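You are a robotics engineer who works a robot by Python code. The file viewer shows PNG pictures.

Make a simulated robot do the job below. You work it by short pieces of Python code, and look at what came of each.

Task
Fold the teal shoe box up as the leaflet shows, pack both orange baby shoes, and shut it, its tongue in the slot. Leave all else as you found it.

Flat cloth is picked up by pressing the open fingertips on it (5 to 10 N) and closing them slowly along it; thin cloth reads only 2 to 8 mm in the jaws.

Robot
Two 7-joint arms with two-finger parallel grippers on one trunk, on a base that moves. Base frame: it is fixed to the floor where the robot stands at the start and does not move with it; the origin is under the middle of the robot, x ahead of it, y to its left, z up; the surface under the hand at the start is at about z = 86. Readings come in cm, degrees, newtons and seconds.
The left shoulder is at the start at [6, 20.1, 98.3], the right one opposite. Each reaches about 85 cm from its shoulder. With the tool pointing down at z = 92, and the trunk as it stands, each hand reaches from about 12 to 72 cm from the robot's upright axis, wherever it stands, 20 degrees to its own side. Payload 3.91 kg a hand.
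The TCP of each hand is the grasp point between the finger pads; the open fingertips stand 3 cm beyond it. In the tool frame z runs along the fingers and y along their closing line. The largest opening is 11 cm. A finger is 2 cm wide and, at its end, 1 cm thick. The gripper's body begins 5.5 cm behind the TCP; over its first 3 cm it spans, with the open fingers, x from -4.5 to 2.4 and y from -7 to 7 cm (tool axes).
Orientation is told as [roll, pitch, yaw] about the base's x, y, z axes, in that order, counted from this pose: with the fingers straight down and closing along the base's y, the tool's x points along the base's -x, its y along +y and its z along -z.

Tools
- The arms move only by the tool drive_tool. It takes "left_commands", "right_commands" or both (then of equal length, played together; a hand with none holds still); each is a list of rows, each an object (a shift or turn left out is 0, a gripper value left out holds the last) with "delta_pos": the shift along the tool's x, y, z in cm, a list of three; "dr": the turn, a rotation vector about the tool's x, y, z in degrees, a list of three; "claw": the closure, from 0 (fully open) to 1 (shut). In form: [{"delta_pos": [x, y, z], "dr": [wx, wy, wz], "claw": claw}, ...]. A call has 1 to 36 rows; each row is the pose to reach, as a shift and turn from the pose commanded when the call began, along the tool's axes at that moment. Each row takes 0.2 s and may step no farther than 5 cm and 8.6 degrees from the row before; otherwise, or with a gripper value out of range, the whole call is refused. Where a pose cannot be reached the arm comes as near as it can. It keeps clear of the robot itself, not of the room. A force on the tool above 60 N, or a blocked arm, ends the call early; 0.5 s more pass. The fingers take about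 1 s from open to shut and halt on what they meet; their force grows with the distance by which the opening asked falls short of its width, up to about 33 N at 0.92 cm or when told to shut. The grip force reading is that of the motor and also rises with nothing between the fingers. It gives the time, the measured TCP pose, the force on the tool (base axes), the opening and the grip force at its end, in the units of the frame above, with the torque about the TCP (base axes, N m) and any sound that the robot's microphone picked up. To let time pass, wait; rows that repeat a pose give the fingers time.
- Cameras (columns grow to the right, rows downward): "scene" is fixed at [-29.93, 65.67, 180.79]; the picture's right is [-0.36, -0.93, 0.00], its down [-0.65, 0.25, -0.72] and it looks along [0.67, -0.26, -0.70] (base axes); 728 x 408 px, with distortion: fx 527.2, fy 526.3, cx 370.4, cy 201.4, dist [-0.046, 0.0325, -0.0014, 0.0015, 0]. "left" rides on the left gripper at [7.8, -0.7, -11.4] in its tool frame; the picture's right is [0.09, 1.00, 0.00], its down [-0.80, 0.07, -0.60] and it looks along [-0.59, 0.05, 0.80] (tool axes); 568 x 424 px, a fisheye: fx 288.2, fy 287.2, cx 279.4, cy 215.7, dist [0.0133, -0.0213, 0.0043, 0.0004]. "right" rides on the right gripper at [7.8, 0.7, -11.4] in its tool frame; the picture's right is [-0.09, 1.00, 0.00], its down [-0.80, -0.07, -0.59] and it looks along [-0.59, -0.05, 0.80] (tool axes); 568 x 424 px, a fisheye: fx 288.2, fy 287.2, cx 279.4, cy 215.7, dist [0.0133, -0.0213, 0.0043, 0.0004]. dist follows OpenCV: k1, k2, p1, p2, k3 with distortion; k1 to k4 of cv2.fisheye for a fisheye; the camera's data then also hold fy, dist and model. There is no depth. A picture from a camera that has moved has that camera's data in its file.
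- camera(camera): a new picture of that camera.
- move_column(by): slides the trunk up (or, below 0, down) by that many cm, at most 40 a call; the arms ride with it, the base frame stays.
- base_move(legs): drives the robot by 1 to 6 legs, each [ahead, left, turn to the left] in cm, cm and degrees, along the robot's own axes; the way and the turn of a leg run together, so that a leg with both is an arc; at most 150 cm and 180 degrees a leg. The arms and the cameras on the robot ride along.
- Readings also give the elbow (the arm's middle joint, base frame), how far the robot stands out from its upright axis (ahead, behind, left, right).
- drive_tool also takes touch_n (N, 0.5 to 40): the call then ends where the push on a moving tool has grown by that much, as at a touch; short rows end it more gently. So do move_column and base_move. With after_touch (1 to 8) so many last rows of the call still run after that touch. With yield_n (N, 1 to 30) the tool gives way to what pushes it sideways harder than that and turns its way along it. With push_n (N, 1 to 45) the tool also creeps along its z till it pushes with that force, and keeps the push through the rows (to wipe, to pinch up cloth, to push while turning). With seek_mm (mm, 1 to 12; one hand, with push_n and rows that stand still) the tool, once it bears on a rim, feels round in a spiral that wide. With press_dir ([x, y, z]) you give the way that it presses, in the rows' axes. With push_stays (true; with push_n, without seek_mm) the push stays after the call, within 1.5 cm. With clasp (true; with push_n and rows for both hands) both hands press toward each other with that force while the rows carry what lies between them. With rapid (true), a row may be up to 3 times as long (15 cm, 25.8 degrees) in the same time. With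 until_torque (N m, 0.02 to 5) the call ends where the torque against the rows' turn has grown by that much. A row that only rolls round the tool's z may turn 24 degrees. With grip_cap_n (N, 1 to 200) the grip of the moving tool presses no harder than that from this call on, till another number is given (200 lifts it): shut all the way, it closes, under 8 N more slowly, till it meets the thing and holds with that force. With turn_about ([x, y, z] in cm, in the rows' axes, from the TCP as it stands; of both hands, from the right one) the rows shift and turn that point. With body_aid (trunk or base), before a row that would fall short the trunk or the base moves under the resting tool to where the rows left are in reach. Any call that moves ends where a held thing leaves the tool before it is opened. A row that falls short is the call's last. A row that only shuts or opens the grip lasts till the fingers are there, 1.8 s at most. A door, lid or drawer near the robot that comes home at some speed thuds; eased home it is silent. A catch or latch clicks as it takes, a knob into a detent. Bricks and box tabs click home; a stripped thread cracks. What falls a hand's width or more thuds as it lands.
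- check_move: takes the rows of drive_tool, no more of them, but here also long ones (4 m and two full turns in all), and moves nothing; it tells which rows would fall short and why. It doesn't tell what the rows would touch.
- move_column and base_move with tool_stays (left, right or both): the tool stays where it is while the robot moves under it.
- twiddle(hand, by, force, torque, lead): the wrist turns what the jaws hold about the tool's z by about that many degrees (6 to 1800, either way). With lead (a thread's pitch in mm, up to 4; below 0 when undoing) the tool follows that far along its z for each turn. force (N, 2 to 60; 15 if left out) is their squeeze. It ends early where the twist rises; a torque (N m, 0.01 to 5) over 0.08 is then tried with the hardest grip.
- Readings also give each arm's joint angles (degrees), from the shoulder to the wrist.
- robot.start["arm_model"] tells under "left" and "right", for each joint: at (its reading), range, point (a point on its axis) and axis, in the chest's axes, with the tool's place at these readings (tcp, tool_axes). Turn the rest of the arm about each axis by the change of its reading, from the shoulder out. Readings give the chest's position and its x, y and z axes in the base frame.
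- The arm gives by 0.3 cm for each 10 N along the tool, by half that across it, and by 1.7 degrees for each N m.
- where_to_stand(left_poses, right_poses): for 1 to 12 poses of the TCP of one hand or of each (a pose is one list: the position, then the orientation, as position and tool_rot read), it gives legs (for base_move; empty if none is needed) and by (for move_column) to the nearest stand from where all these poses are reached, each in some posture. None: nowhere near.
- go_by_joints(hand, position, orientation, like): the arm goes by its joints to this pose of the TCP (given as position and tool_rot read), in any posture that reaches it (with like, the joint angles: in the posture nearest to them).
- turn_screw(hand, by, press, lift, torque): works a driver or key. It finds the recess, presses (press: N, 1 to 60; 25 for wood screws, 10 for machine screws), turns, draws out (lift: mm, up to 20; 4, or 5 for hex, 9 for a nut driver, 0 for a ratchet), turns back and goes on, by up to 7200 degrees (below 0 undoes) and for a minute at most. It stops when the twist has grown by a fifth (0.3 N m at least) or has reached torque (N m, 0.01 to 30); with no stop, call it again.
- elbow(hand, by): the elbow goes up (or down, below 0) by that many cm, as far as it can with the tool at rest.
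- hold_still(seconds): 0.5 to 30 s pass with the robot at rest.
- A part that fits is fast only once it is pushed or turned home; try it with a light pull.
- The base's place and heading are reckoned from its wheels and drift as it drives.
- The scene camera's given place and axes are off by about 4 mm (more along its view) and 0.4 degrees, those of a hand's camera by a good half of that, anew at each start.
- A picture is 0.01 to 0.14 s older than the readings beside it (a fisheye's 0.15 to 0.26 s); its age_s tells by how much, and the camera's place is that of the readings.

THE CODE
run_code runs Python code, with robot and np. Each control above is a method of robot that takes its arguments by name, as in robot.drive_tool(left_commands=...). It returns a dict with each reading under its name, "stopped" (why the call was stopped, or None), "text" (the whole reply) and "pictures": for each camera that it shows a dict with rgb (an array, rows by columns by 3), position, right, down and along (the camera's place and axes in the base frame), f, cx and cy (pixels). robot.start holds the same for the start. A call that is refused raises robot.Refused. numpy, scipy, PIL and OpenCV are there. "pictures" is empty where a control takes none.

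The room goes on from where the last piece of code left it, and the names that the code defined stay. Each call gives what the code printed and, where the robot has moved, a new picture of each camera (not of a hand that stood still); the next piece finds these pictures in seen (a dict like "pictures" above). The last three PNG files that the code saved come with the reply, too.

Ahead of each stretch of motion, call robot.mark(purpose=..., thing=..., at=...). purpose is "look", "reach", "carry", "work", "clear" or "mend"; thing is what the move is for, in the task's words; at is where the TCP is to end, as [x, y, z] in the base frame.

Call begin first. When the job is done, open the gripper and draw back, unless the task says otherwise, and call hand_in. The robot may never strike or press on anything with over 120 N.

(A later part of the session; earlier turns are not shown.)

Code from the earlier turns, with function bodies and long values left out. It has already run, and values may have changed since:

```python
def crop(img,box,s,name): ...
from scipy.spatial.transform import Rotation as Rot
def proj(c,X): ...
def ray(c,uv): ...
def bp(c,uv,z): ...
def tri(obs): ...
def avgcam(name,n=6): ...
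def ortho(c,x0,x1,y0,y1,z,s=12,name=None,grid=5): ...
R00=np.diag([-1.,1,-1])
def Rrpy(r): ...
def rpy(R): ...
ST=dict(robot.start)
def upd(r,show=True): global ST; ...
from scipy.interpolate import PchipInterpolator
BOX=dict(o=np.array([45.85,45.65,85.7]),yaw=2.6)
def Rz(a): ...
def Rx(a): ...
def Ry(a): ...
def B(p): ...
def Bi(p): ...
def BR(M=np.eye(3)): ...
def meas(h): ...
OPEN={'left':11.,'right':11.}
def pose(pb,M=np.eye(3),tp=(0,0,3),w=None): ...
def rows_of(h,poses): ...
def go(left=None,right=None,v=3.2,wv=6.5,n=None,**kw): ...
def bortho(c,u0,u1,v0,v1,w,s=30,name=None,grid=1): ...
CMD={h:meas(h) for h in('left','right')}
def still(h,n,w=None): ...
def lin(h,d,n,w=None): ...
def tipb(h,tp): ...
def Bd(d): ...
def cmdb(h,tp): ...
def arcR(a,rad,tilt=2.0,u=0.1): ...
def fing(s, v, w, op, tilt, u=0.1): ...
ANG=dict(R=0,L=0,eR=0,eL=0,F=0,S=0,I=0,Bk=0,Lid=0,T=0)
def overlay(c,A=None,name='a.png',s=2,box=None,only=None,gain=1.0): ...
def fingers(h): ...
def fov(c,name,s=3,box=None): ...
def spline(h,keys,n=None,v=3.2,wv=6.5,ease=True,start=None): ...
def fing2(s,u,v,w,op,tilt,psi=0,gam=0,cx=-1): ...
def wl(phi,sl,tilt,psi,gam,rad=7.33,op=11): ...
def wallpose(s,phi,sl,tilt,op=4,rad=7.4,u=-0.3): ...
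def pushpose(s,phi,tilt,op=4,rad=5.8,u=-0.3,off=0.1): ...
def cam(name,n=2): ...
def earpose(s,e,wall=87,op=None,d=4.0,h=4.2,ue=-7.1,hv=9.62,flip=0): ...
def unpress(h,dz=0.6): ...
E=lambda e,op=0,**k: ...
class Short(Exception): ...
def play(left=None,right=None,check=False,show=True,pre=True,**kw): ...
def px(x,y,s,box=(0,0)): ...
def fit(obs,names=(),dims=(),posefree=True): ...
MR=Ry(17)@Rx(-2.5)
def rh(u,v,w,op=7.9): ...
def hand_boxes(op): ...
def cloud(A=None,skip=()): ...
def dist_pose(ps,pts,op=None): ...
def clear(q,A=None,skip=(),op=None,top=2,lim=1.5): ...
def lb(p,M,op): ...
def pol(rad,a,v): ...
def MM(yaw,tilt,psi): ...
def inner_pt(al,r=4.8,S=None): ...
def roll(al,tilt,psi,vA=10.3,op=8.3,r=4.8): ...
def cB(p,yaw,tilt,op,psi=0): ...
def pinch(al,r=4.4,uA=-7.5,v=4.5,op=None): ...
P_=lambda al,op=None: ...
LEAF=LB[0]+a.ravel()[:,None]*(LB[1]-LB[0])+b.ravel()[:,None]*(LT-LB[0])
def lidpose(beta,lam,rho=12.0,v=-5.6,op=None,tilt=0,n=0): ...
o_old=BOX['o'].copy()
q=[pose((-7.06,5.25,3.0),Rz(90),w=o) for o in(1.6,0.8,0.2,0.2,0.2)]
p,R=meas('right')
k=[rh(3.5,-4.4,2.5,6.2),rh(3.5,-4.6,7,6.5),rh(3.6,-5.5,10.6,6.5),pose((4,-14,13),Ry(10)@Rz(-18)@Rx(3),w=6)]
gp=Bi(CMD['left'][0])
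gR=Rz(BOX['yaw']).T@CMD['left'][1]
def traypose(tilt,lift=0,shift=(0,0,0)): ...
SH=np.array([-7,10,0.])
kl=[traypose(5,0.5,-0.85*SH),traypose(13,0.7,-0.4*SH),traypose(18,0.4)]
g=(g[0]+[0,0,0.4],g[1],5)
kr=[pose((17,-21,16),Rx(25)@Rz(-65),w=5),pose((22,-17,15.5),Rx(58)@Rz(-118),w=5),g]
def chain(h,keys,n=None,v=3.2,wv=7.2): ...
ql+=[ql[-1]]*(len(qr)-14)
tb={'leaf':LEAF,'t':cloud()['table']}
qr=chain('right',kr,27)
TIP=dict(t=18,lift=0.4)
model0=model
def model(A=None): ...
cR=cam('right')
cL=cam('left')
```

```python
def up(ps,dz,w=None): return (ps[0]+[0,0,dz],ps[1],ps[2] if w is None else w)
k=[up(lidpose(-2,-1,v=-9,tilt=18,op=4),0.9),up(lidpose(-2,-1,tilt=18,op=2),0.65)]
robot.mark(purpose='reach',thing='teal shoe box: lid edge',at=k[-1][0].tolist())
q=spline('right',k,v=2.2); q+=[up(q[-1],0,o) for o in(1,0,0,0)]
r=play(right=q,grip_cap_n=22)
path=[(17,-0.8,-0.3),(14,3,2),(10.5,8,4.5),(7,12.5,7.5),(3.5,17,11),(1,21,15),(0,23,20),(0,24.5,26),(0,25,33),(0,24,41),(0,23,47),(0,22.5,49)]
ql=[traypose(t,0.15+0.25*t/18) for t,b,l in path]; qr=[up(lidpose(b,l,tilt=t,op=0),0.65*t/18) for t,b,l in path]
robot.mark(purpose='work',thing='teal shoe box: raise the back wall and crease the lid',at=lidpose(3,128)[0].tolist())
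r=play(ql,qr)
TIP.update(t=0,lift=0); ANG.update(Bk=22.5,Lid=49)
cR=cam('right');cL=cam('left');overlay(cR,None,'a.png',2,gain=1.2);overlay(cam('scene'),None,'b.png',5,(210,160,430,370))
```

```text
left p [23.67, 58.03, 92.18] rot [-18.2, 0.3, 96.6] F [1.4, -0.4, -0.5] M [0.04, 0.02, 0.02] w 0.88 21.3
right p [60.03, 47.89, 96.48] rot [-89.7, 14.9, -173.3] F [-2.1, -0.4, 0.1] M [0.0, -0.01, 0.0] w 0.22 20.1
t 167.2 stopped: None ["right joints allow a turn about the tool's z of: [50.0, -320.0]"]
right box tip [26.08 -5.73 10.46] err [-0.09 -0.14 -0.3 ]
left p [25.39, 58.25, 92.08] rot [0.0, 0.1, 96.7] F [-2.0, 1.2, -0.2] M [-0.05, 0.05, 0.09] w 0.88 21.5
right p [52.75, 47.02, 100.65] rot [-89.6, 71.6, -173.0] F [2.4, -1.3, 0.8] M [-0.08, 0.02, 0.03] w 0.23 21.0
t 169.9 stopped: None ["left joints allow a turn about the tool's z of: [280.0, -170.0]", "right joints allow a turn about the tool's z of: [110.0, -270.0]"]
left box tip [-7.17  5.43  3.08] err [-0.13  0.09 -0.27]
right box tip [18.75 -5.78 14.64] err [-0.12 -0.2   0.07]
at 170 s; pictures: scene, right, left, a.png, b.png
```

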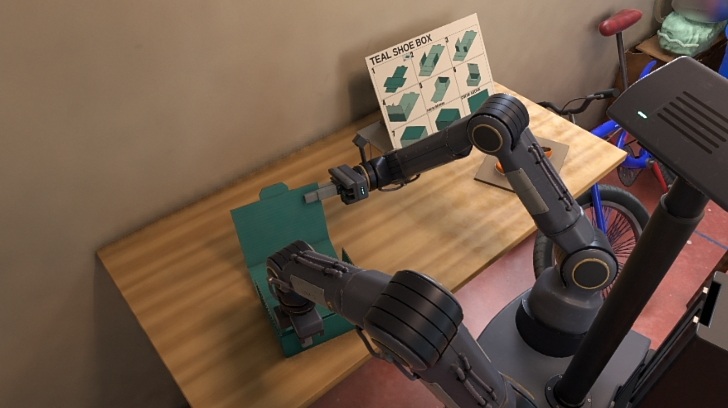

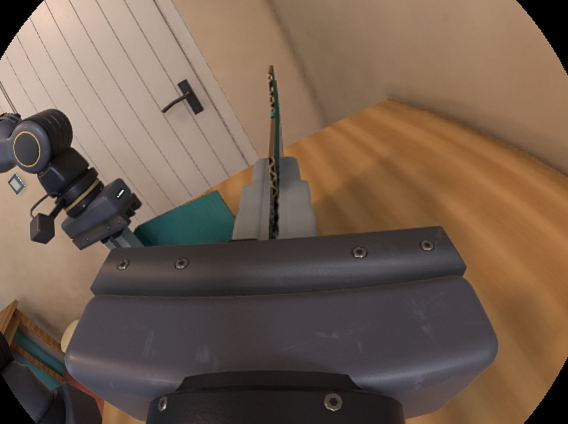

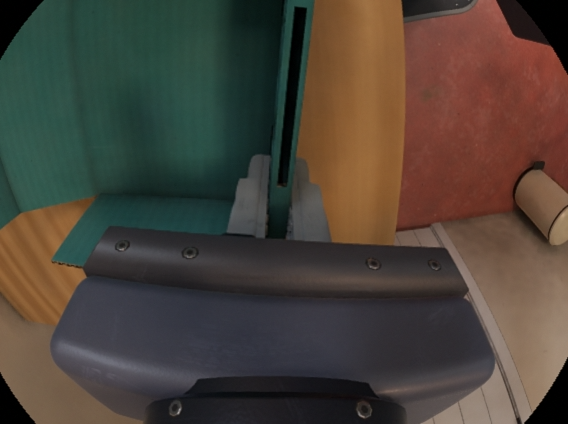

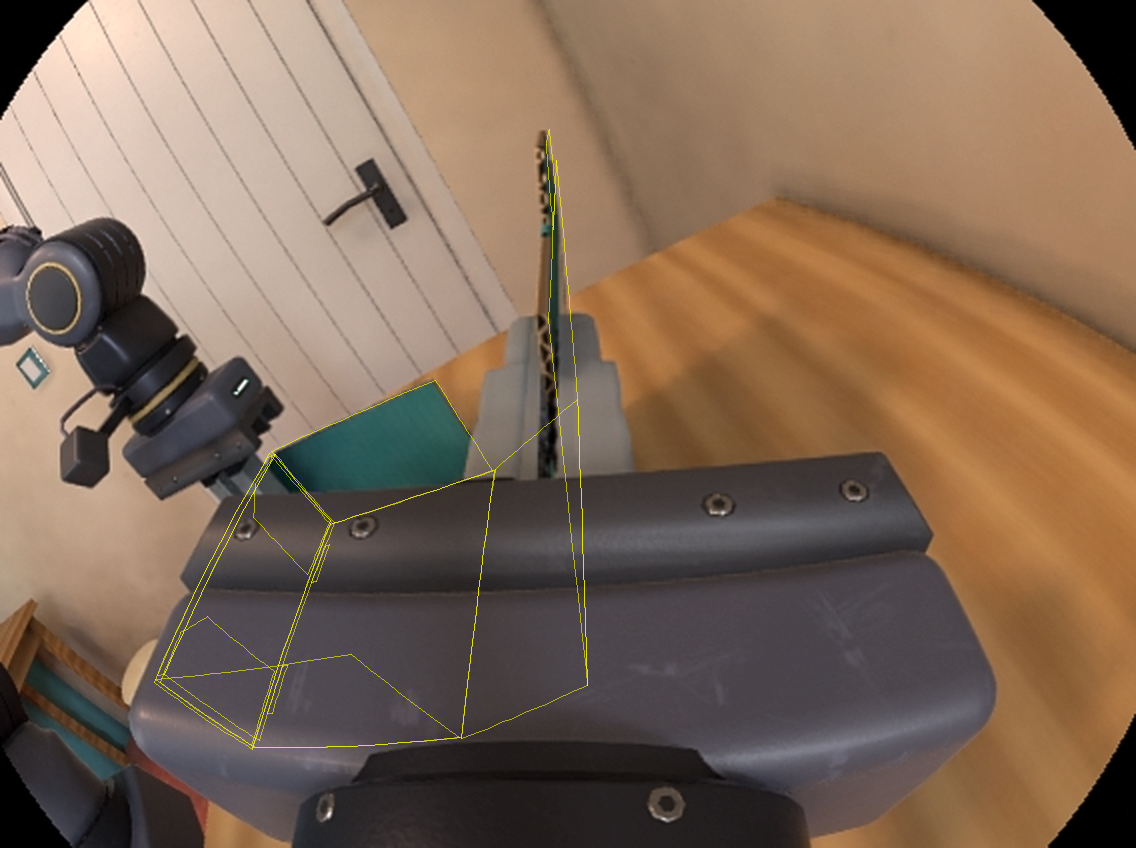

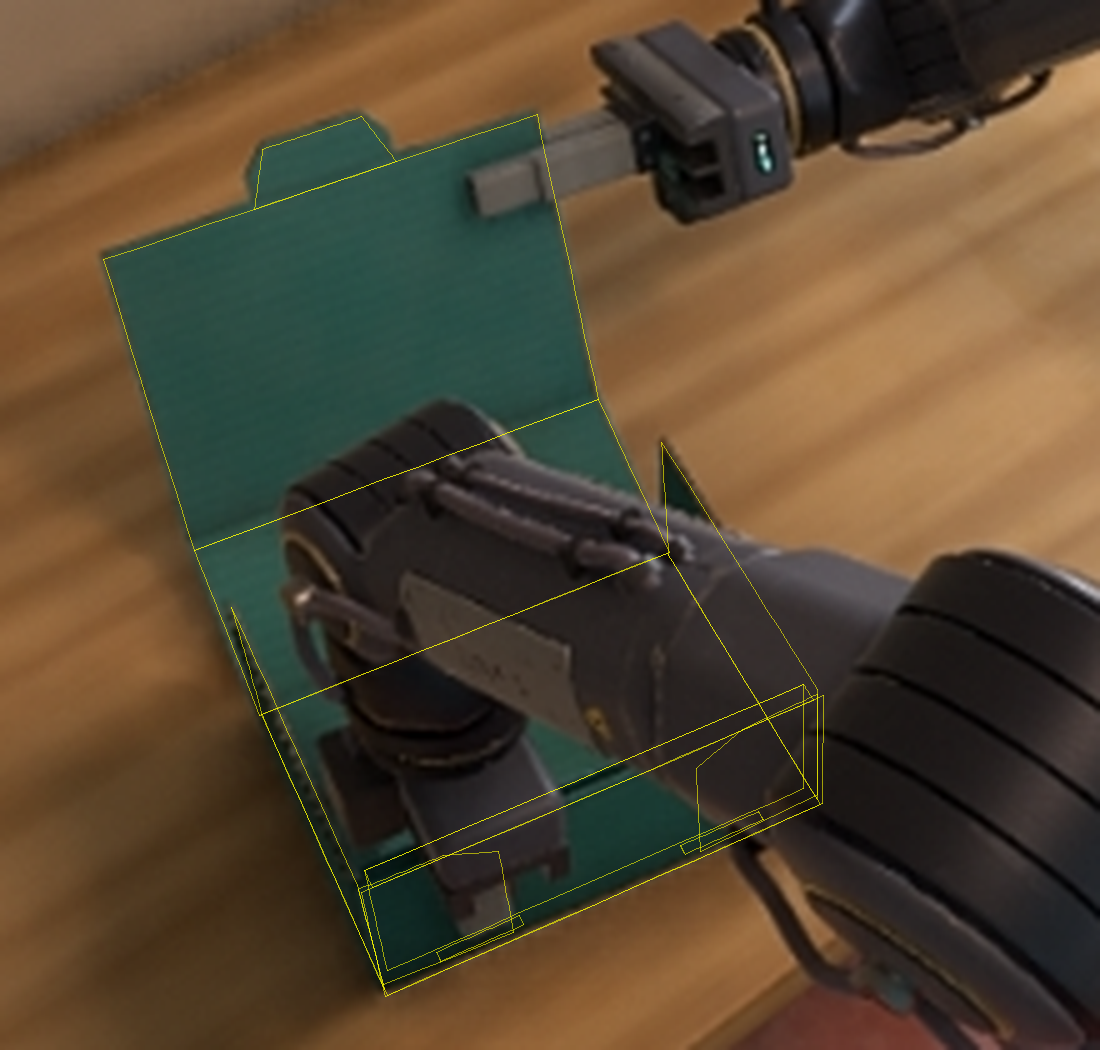

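```python
path=[(21.5,54),(19.5,62),(17.5,71),(15,80),(12.5,89),(10,97),(7.5,105),(5,112),(3,118),(2,121),(1.5,122.5)]
qr=[lidpose(b,l,op=0) for b,l in path]
clear([(a,b,0.25) for a,b,_ in qr],skip=('Lid','T','Bk'),lim=2.5)
play(right=qr,check=True);
```

```text
7 [(2.32, 'f-u', 'R')]
8 [(1.38, 'f-u', 'R'), (2.25, 'f-', 'R')]
9 [(0.91, 'f-u', 'R'), (1.84, 'f-', 'R')]
10 [(0.68, 'f-u', 'R'), (1.66, 'f-', 'R')]
every row is in reach
at 170 s; pictures: scene
```

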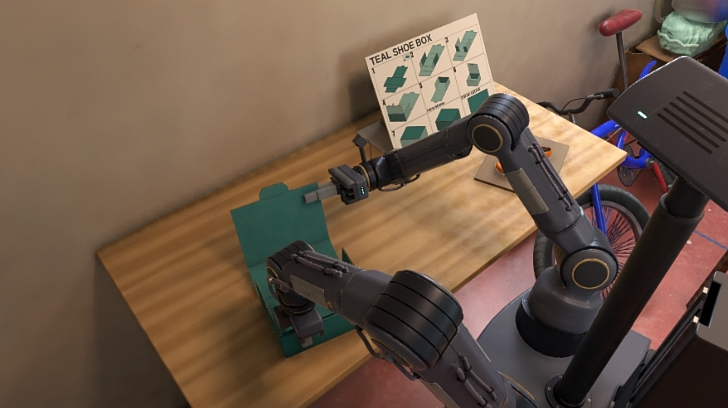

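```python
path=[(25,49),(31,48.5),(39,47.5),(47,46),(55,44),(63,42),(70,39),(77,36),(82,33),(86,30.5),(88,29),(88,29),(88,29),(86,31),(82,35),(79,38),(78,39),(78,39)]
qr=[lidpose(b,l,op=0) for b,l in path]
robot.mark(purpose='work',thing='teal shoe box: fold the back wall up',at=qr[-1][0].tolist())
r=play(right=qr)
ANG.update(Bk=78,Lid=39)
cR=cam('right');cL=cam('left');overlay(cR,None,'a.png',2,gain=1.2);overlay(cL,None,'b.png',2,gain=1.2)
```

```text
left p [25.46, 58.3, 92.14] rot [-0.1, 0.1, 96.7] F [-0.4, 1.9, -2.3] M [0.02, 0.09, 0.14] w 0.88 21.0
right p [37.81, 45.28, 104.67] rot [89.8, 63.1, 6.6] F [0.4, -3.1, 1.0] M [-0.07, -0.02, 0.09] w 0.23 20.7
t 173.6 stopped: None ["right joints allow a turn about the tool's z of: [180.0, -230.0]"]
right box tip [ 3.7  -5.84 18.67] err [-0.17 -0.26  0.01]
at 174 s; pictures: scene, right, a.png, b.png
```

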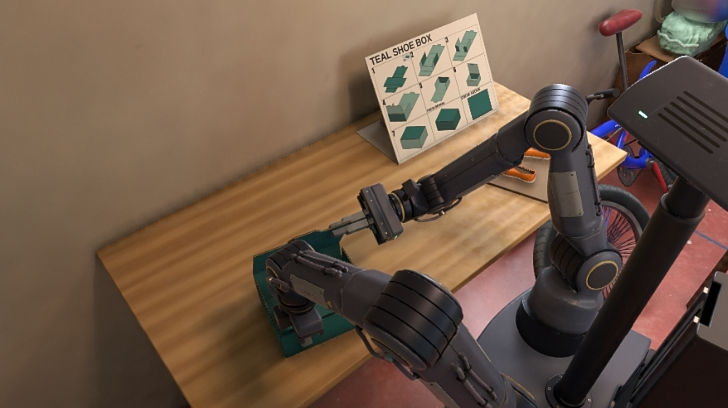

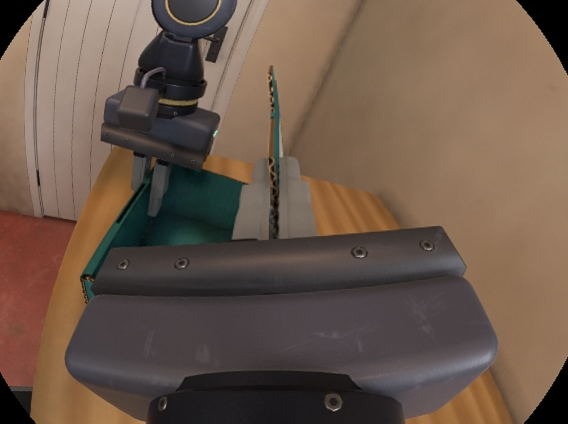

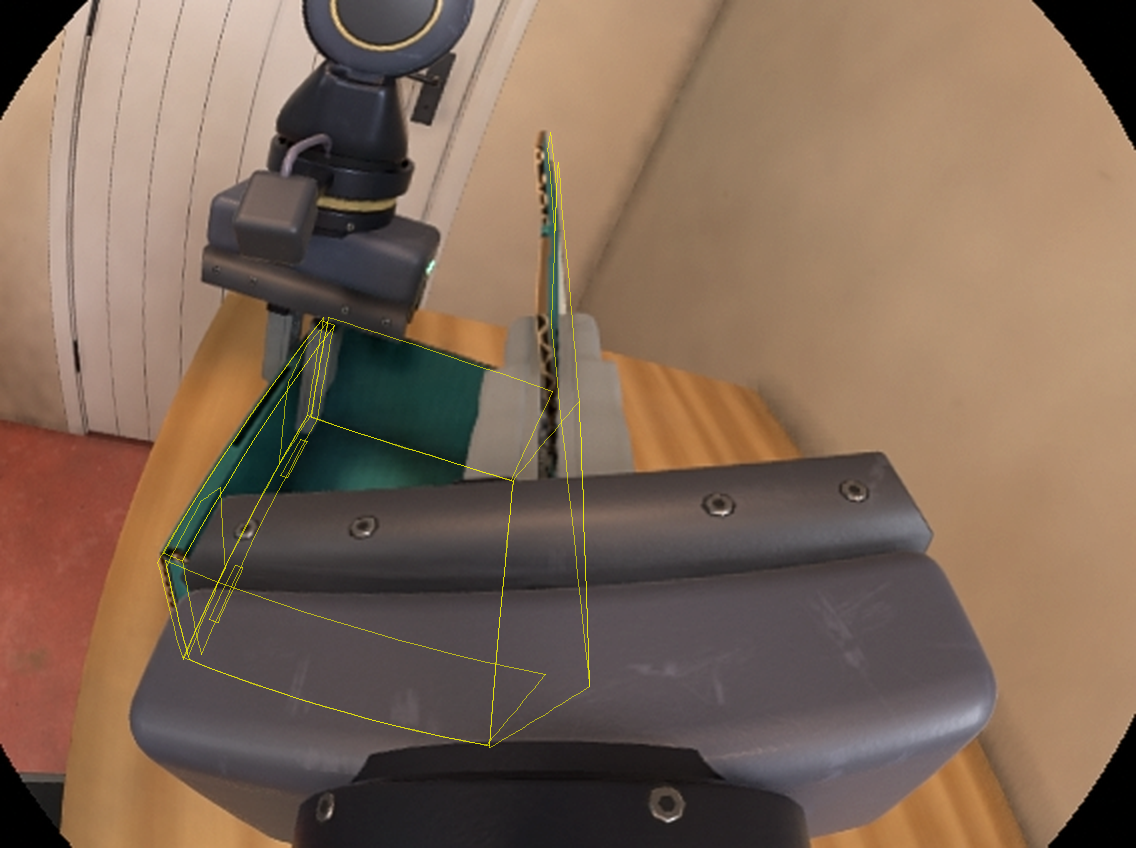

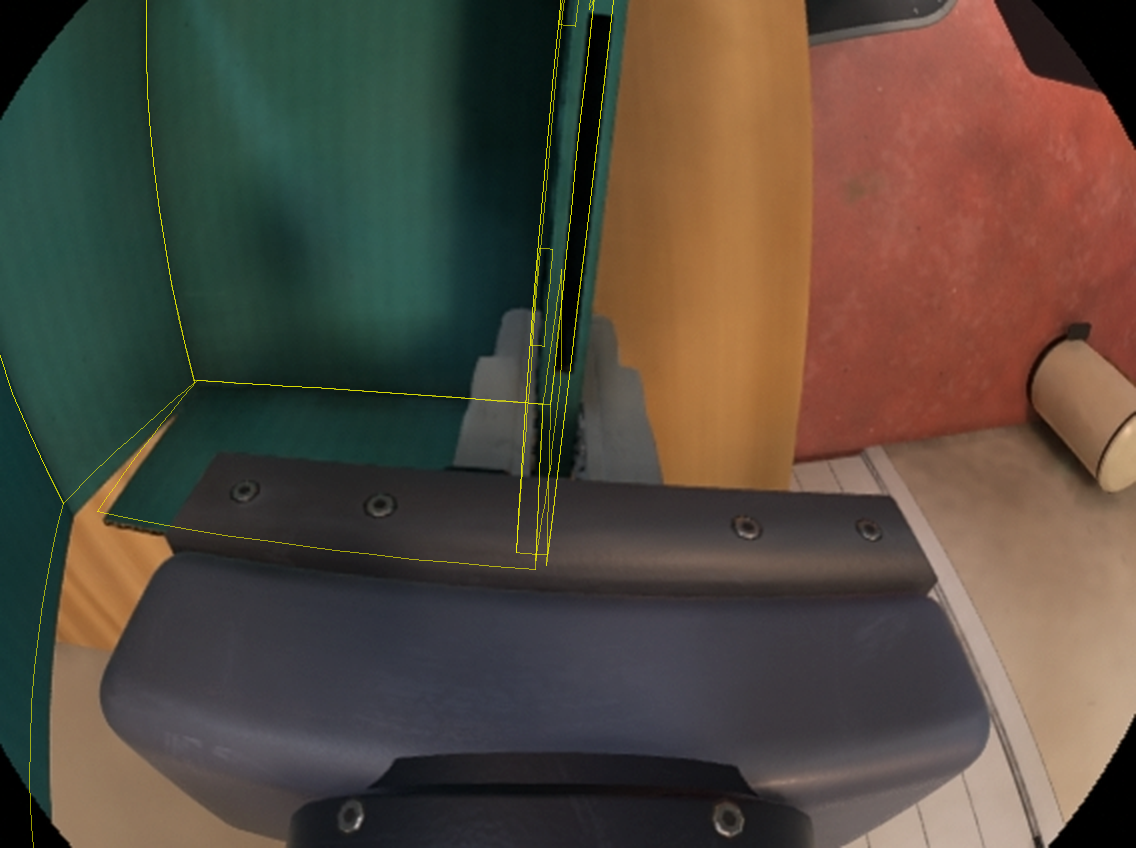

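```python
CMD['left']=meas('left')
pr,Rr=meas('right'); dL=Rr[:,0]; nL=-Rr[:,1]; vL=Rr[:,2]
CR=pr+vL*(3+5.85)+2.8*dL; print(Bi(CR))
RT=np.c_[-vL,nL,-dL]; print(np.linalg.det(RT),rpy(RT))
def tg(n,rho,op=3): return (CR+n*nL+(rho+0.3)*dL-RT@np.array([0,-op/2,3]),RT,op)   # rear pad's tip edge
q0=[(CMD['left'][0],CMD['left'][1],o) for o in(1.8,3)]
OPEN['left']=3
k=[pose((-7.3,5.4,9.5),Rz(90),w=3),pose((-6.5,3,18),Ry(-16)@Rz(90),w=3),tg(1.5,4.0),tg(-0.7,3.7),tg(-0.8,2.0)]
ql=q0+spline('left',k); clear(ql,lim=1.2)
robot.mark(purpose='reach',thing='teal shoe box: tongue',at=k[-1][0].tolist())
r=play(left=ql+[ql[-1]])
cR=cam('right');cL=cam('left');fov(cR,'a.png',4,(150,0,400,220));overlay(cL,None,'b.png',2,gain=1.2)
```

```text
[ 2.4   0.   21.15]
0.9999999999999997 [-26.9    0.09  96.78]
0 [(0.25, 'f-', 'I'), (0.25, 'f-u', 'I')]
1 [(0.85, 'f-', 'I'), (0.85, 'f-u', 'I')]
2 [(0.79, 'f-', 'I'), (0.79, 'f-u', 'I')]
3 [(0.7, 'f-', 'I'), (0.7, 'f-', 'S')]
13 [(0.65, 'f-', 'T')]
14 [(0.53, 'f-', 'T')]
left p [32.53, 53.6, 111.66] rot [-27.0, 0.0, 96.6] F [0.3, -0.1, 0.5] M [0.01, 0.01, -0.04] w 2.99 0.0
right p [37.89, 45.37, 104.71] rot [89.9, 63.0, 6.4] F [-0.2, -0.5, 1.1] M [0.0, -0.02, 0.03] w 0.23 20.3
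t 178.0 stopped: None ["left joints allow a turn about the tool's z of: [250.0, -90.0]"]
left box tip [ 0.77  0.02 22.99] err [0.02 0.03 0.1 ]
at 178 s; pictures: scene, left, a.png, b.png
```

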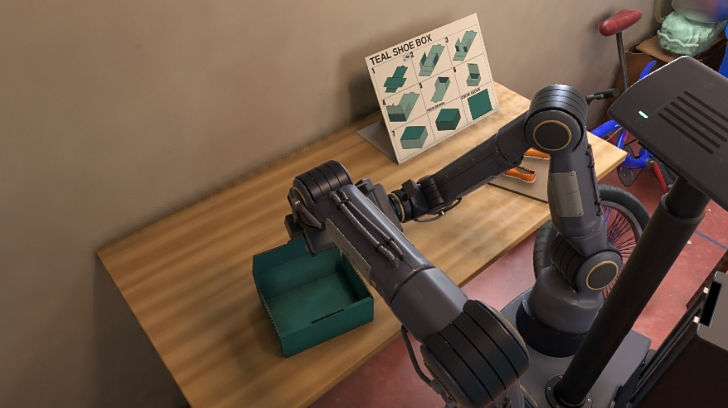

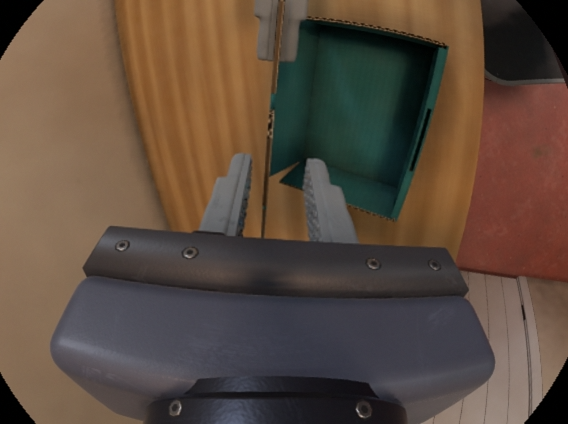

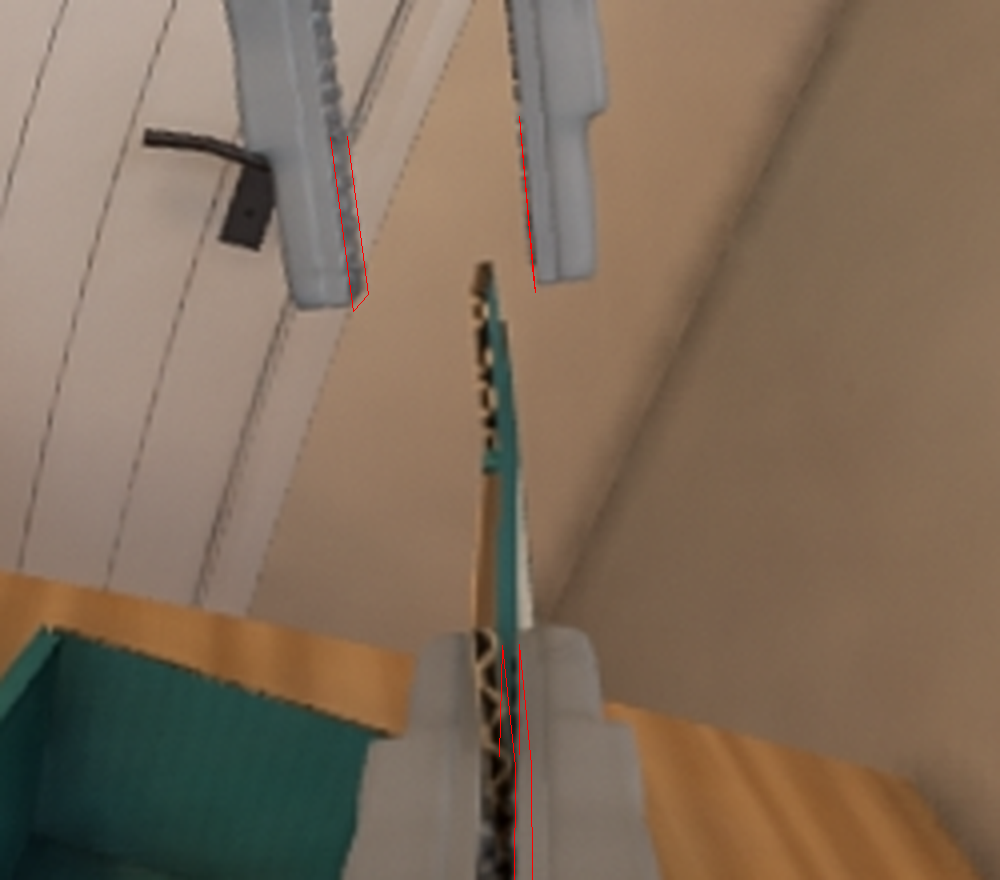

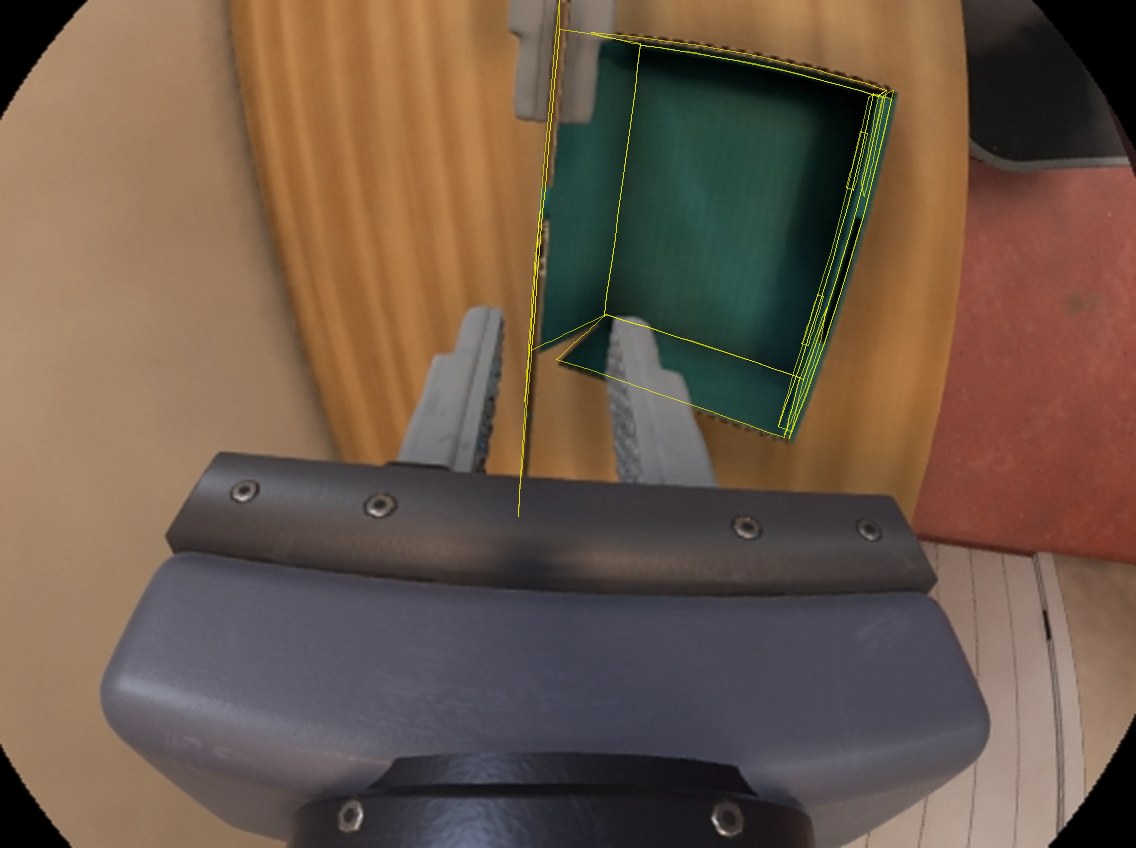

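```python
def onv(c,uv,v,O=None):
    d=ray(c,uv)[0]; t=(v-(c['position']-CR)@vL)/(d@vL); X=c['position']+t*d-CR; return np.array([X@nL,X@dL])
b=(150,0)
for nm,uv,v in(('tip near',(483,292),-2.3),('tip far',(484,262),2.3),('base near',(490,472),-3.2),('lid near',(485,630),-9.75),('lid far',(500,322),9.75),('pad',(537,283),-1),('back',(597,277),-1),('front pad',(352,308),-1)):
    print(nm,onv(cR,px(*uv,4,b),v))
```

```text
tip near [-0.07  2.65]
tip far [0.03 2.61]
base near [ 0.06 -0.04]
lid near [-0.04  0.29]
lid far [0.04 0.14]
pad [-0.9   2.54]
back [-1.88  2.58]
front pad [2.14 2.44]
at 178 s; pictures: none, as the robot has not moved
```

```python
def tg(n,rho,op=3): return (CR+(n+0.08)*nL+(rho-0.15)*dL-RT@np.array([0,-op/2,3]),RT,op)
def ta(a,r=1.85,dn=0.25): a=np.radians(a); return tg(r*np.sin(a)-0.14*np.cos(a)+dn,r*np.cos(a)+0.14*np.sin(a))
q=[tg(-0.6,2.0),tg(-0.2,1.85)]+[ta(a) for a in(10,22,35,48,61,73,83)]+[tg(2.3,0.25),tg(2.7,0.15),tg(2.9,0.05),tg(2.9,0.05)]
robot.mark(purpose='work',thing='teal shoe box: fold the tongue',at=q[-1][0].tolist())
r=play(left=q)
cR=cam('right');crop(cR['rgb'],(150,0,400,220),4,'a.png')
```

```text
left p [30.14, 53.24, 107.89] rot [-27.0, 0.0, 96.7] F [-0.2, -0.5, 1.3] M [0.01, -0.06, 0.01] w 3.03 1.0
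right p [37.92, 45.35, 104.67] rot [89.8, 62.9, 6.4] F [0.6, -0.1, -0.7] M [-0.04, -0.02, 0.01] w 0.23 20.3
t 181.0 stopped: None ["left joints allow a turn about the tool's z of: [250.0, -90.0]"]
left box tip [-1.65 -0.07 19.22] err [-0.1  -0.06  0.18]
at 181 s; pictures: scene, left, a.png
```

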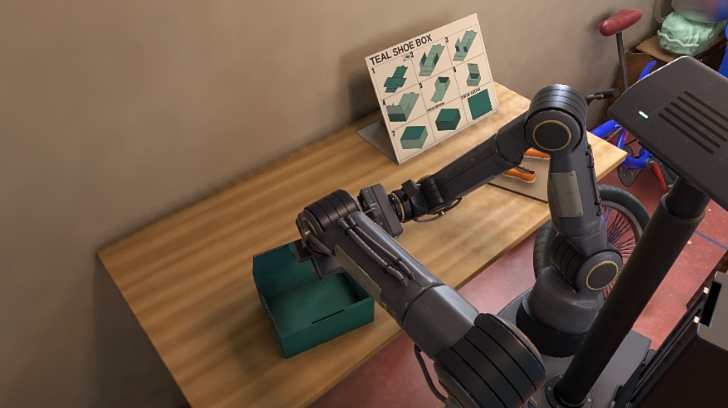

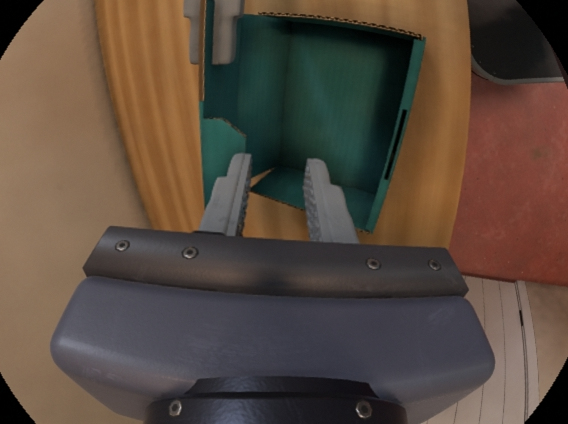

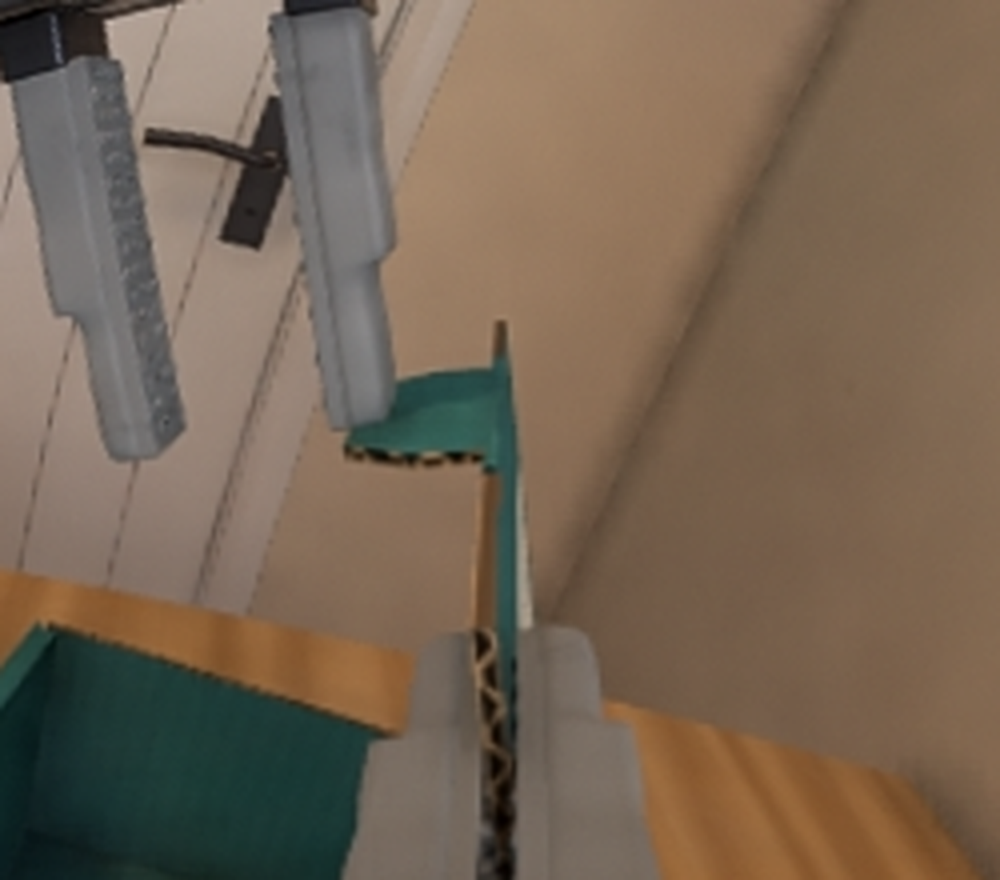

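```python
def tb_(a,r=1.85): a=np.radians(a); return tg(r*np.sin(a)-0.14*np.cos(a)+0.72,r*np.cos(a)+0.14*np.sin(a)-0.35)
q=[tb_(a) for a in(92,103,114,125,135,143,148,148)]
r=play(left=q)
cR=cam('right');crop(cR['rgb'],(200,60,320,170),8,'a.png')
```

```text
left p [32.17, 53.43, 106.87] rot [-27.0, 0.0, 96.7] F [-2.2, 0.7, 2.0] M [-0.01, -0.04, 0.02] w 2.98 0.2
right p [37.88, 45.39, 104.61] rot [89.7, 63.0, 5.9] F [2.4, -0.1, -1.4] M [-0.08, 0.0, -0.18] w 0.23 20.6
t 182.7 stopped: None ["left joints allow a turn about the tool's z of: [250.0, -90.0]"]
left box tip [ 0.39 -0.1  18.2 ] err [ 0.12 -0.08  0.36]
at 183 s; pictures: scene, left, a.png
```

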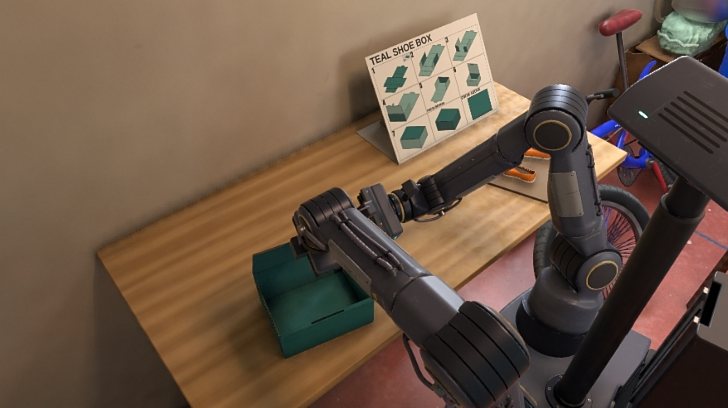

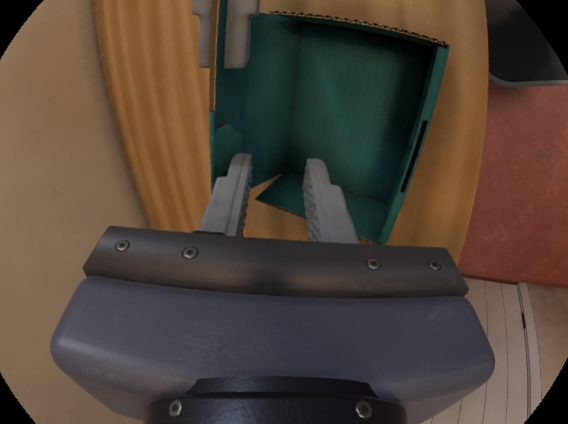

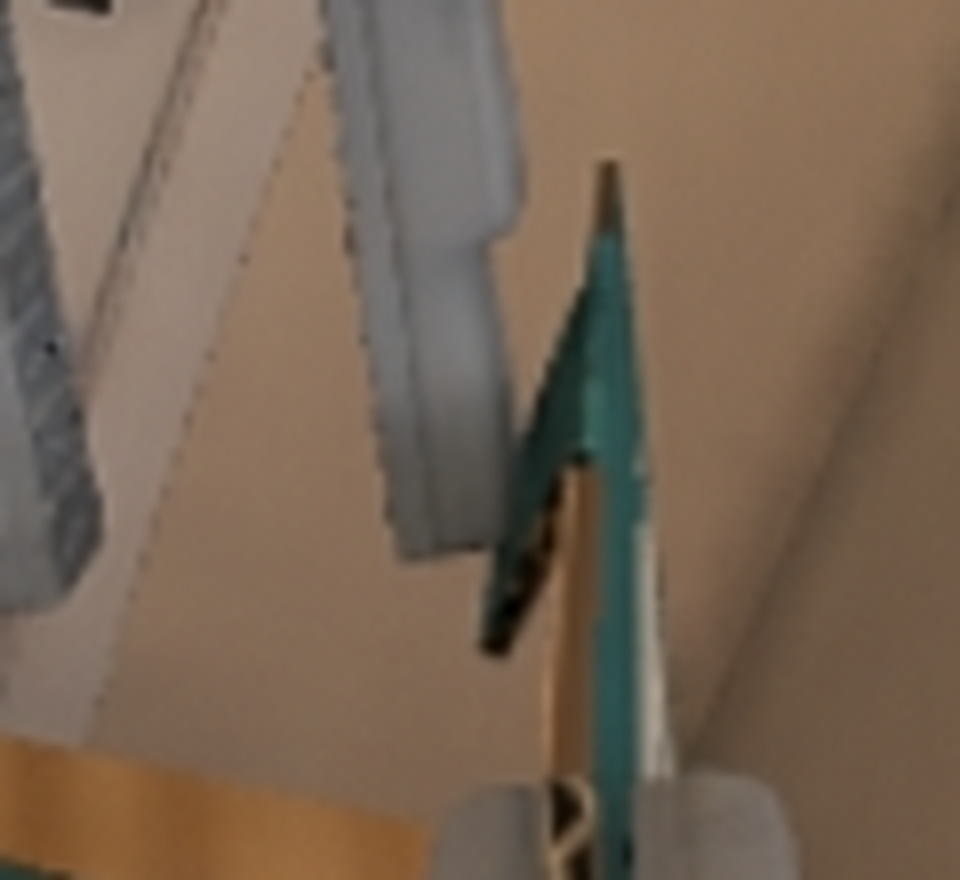

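```python
r=upd(robot.hold_still(seconds=2),show=False)
k=[tg(2.6,-1.2),tg(4.2,0.2),(tg(6,1.5)[0]+vL*5,RT,2),pose((-11,22,17),Ry(-32)@Rz(90),w=0.5)]
robot.mark(purpose='clear',thing='teal shoe box: tongue',at=k[-1][0].tolist())
r=go(left=k)
cR=cam('right');crop(cR['rgb'],(200,60,320,170),8,'a.png')
s_=np.array([0.05,0.16,0.28,0.4,0.52,0.64,0.76,0.87,0.95,1,1])
qr=[lidpose(78-33*s,39-20*s,op=0) for s in s_]; qr+=[up(qr[-1],0,o) for o in(1.5,3,4,4,4)]
robot.mark(purpose='clear',thing='teal shoe box: lid',at=qr[-1][0].tolist())
r=play(right=qr)
ANG.update(Bk=45,Lid=19,T=85)
overlay(cam('right'),None,'c.png',2,gain=1.2);overlay(cam('scene'),None,'b.png',5,(200,160,420,370))
```

```text
left p [18.35, 74.08, 105.79] rot [-31.8, 0.0, 95.9] F [-0.1, -0.7, 0.3] M [0.02, 0.03, -0.01] w 0.56 0.1
right p [37.83, 45.39, 104.74] rot [89.9, 63.2, 6.4] F [0.2, 0.2, 0.1] M [-0.07, 0.07, 0.0] w 0.23 20.4
t 187.9 stopped: None ["left joints allow a turn about the tool's z of: [200.0, -150.0]"]
left box tip [-10.81  21.94  17.24] err [ 0.2  -0.02  0.25]
left p [18.37, 74.06, 105.8] rot [-31.8, 0.0, 95.9] F [-0.3, -0.6, -0.1] M [0.0, 0.0, -0.03] w 0.56 0.1
right p [52.62, 47.02, 102.53] rot [-90.4, 64.0, -174.1] F [0.1, 0.3, 0.9] M [-0.01, 0.02, -0.03] w 4.07 0.4
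t 192.3 stopped: None ["right joints allow a turn about the tool's z of: [100.0, -280.0]"]
right box tip [18.64 -5.77 16.54] err [ 0.03 -0.17 -0.05]
at 192 s; pictures: scene, right, left, a.png, c.png, b.png
```

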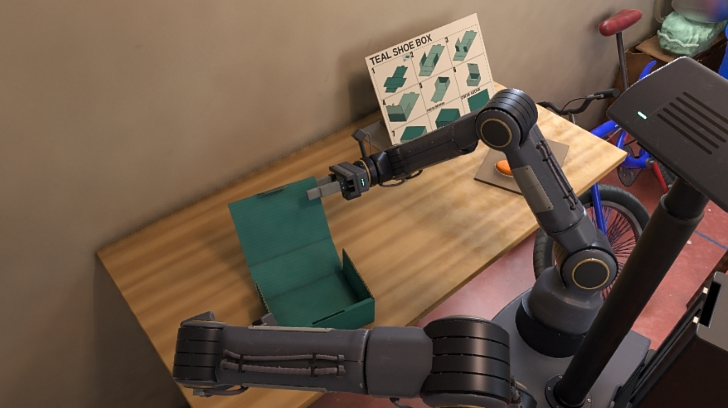

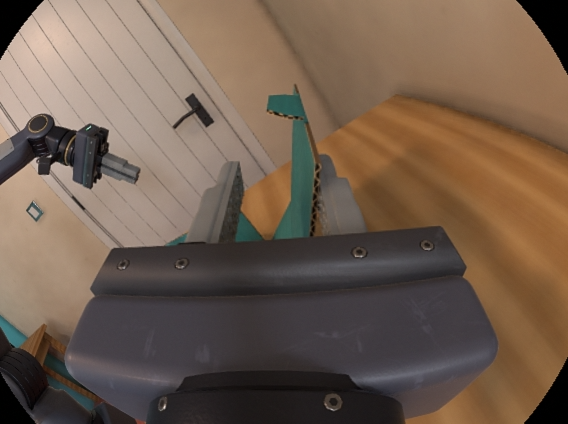

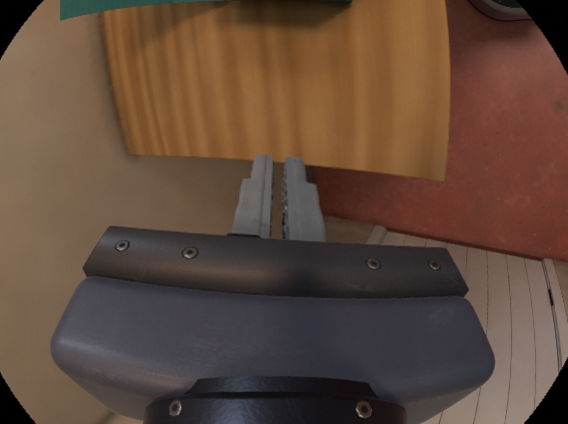

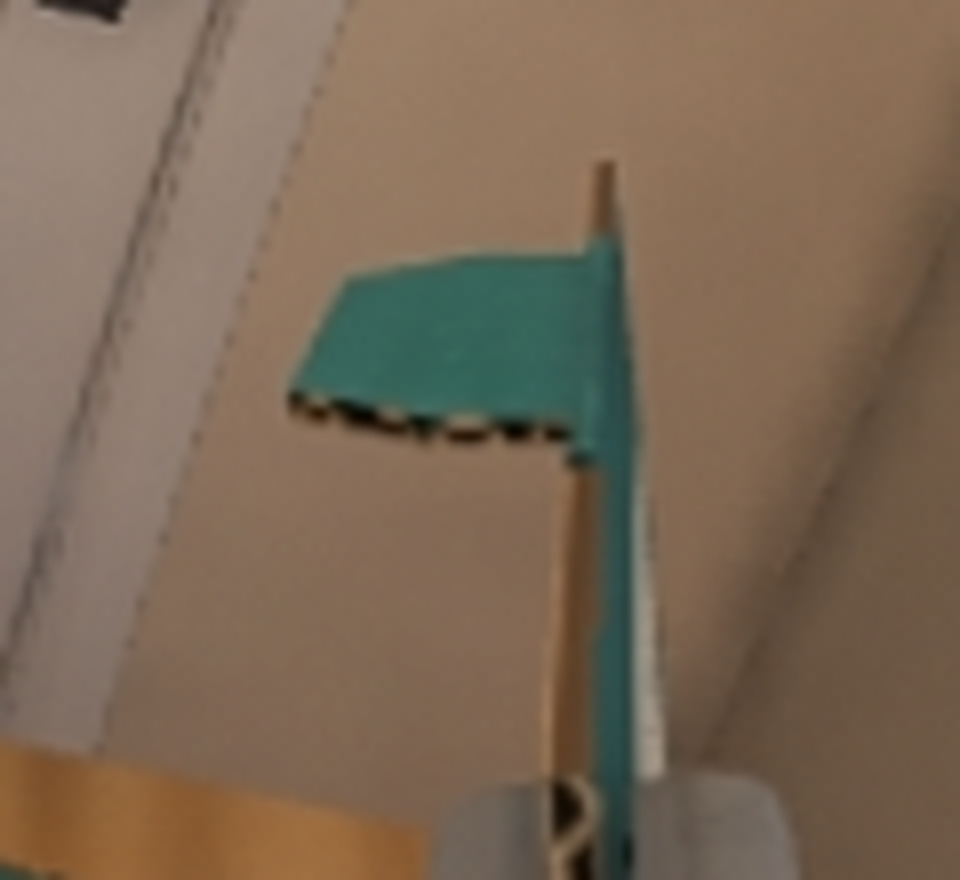

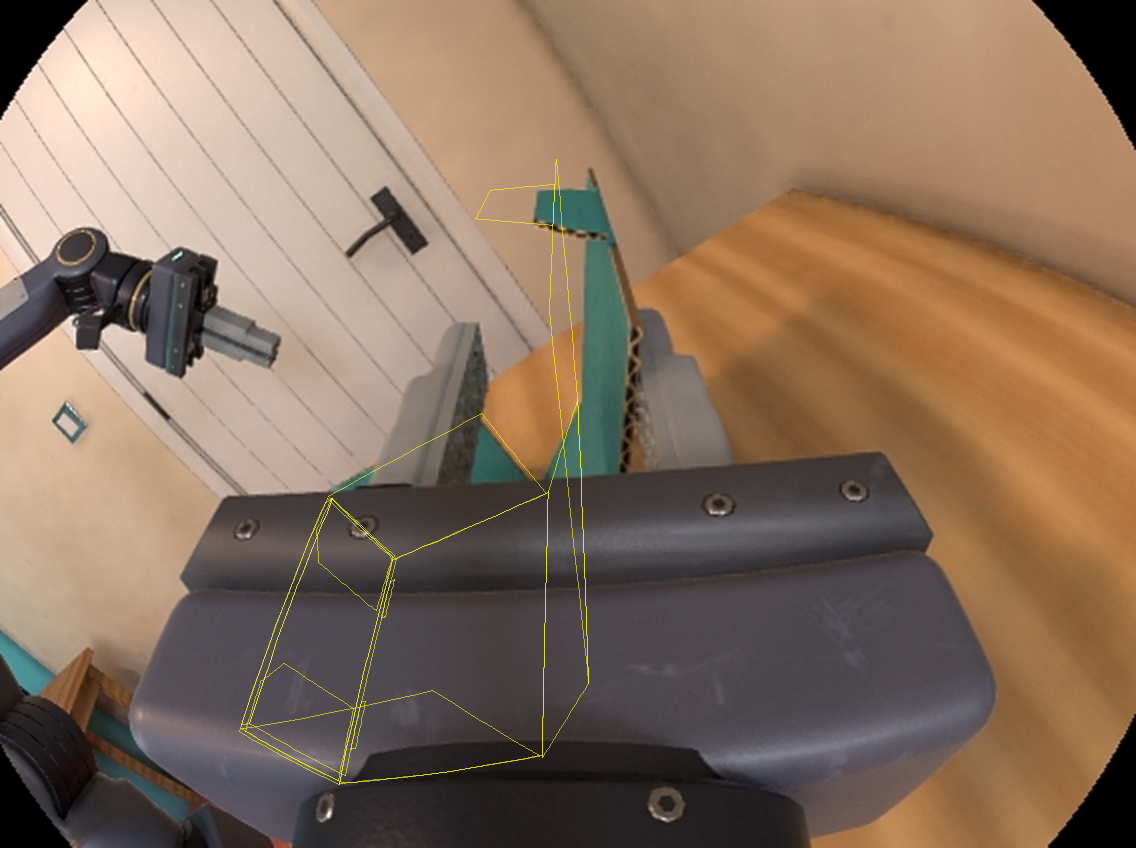

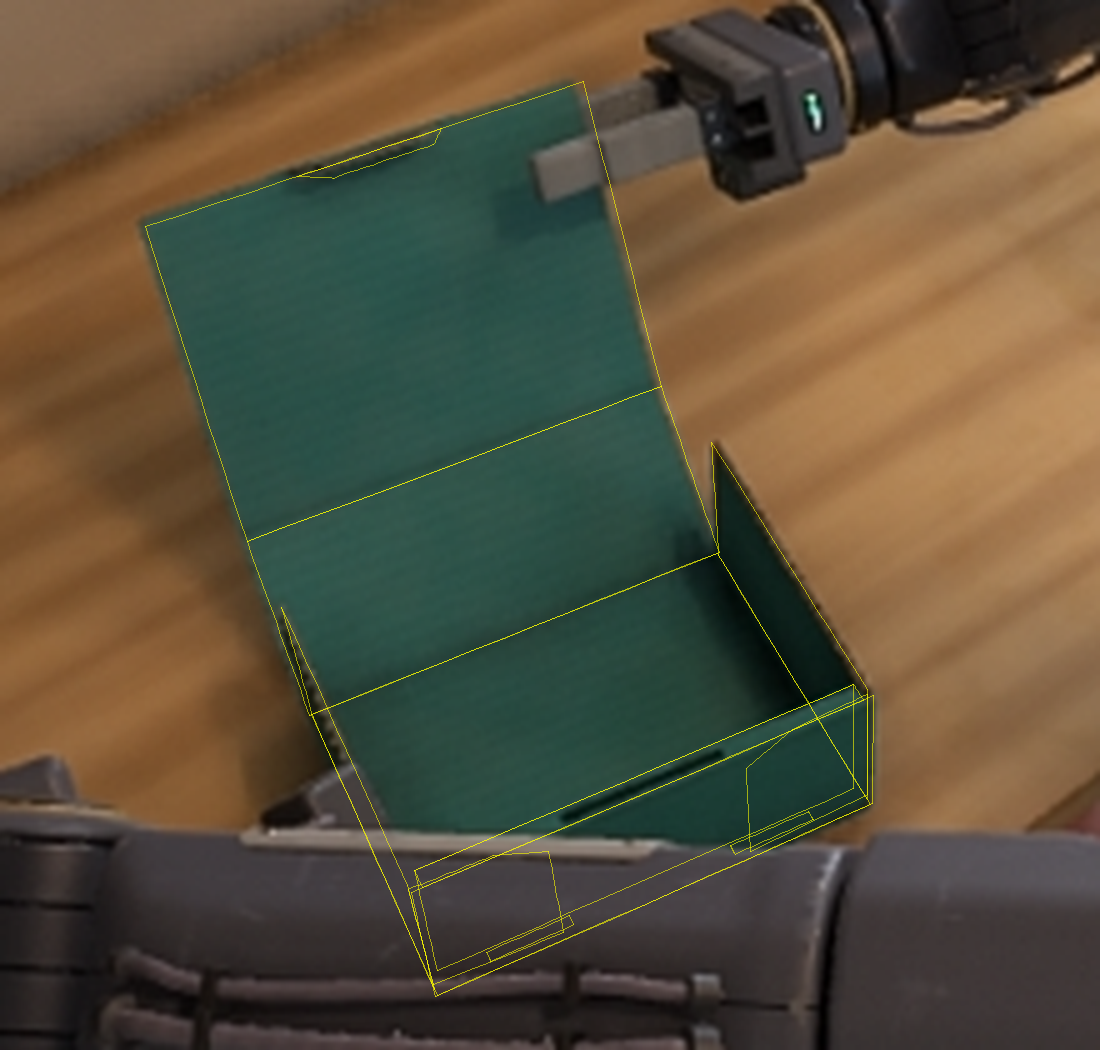

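```python
def W(p,yaw,w=None,M=np.eye(3)): return (np.array(p,float),Rz(yaw)@M@R00,w)
k=[lidpose(45,19,v=-8,op=5,n=-0.8),lidpose(45,19,v=-13,op=6,n=-1.0),W((52,22,105),6.4,8,Rx(55)@Rz(-68)),W((54,2,104),6.4,9,Rx(18)@Rz(-8)),W((55.5,-9.5,101),40,9)]
qr=chain('right',k); print(len(qr),[round(np.linalg.norm(x['dr'])) for x in rows_of('right',qr)])
tb={'leaf':LEAF,'t':cloud()['table']}; print([dist_pose(x,tb)[0] for x in qr[::3]+qr[-1:]])
robot.mark(purpose='reach',thing='first orange baby shoe',at=[56,-9,90])
r=play(right=qr); print(ST['right_elbow'],ST['right_joint angles'])
cR=cam('right',3); cS=cam('scene',3)
```

```text
30 [0, 0, 0, 7, 14, 20, 27, 34, 41, 48, 55, 61, 67, 73, 80, 86, 92, 99, 105, 112, 118, 125, 130, 135, 141, 146, 151, 156, 158, 159]
[(9.23, 'body', 't'), (9.95, 'body', 't'), (14.09, 'body', 't'), (15.55, 'f-', 't'), (14.53, 'f-', 't'), (13.74, 'f-', 't'), (13.36, 'f-', 't'), (13.43, 'f-', 't'), (13.01, 'f-', 't'), (12.16, 'f-', 't'), (12.0, 'f+', 't')]
left p [18.33, 74.08, 105.85] rot [-31.8, 0.0, 95.9] F [-0.3, 0.1, 0.8] M [0.01, 0.02, -0.04] w 0.56 0.0
right p [55.6, -9.78, 100.94] rot [0.2, 0.0, 40.3] F [-0.6, 0.3, 0.6] M [-0.01, 0.02, 0.0] w 9.06 0.0
t 199.5 stopped: None ["right joints allow a turn about the tool's z of: [280.0, -130.0]"]
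right box tip [ 15.23 -65.54  11.94] err [ 0.1  -0.28 -0.06]
[25.82, -7.33, 130.47] [-21.7, 3.4, -62.2, 92.1, -12.5, 73.6, -44.8]
at 200 s; pictures: scene, right
```

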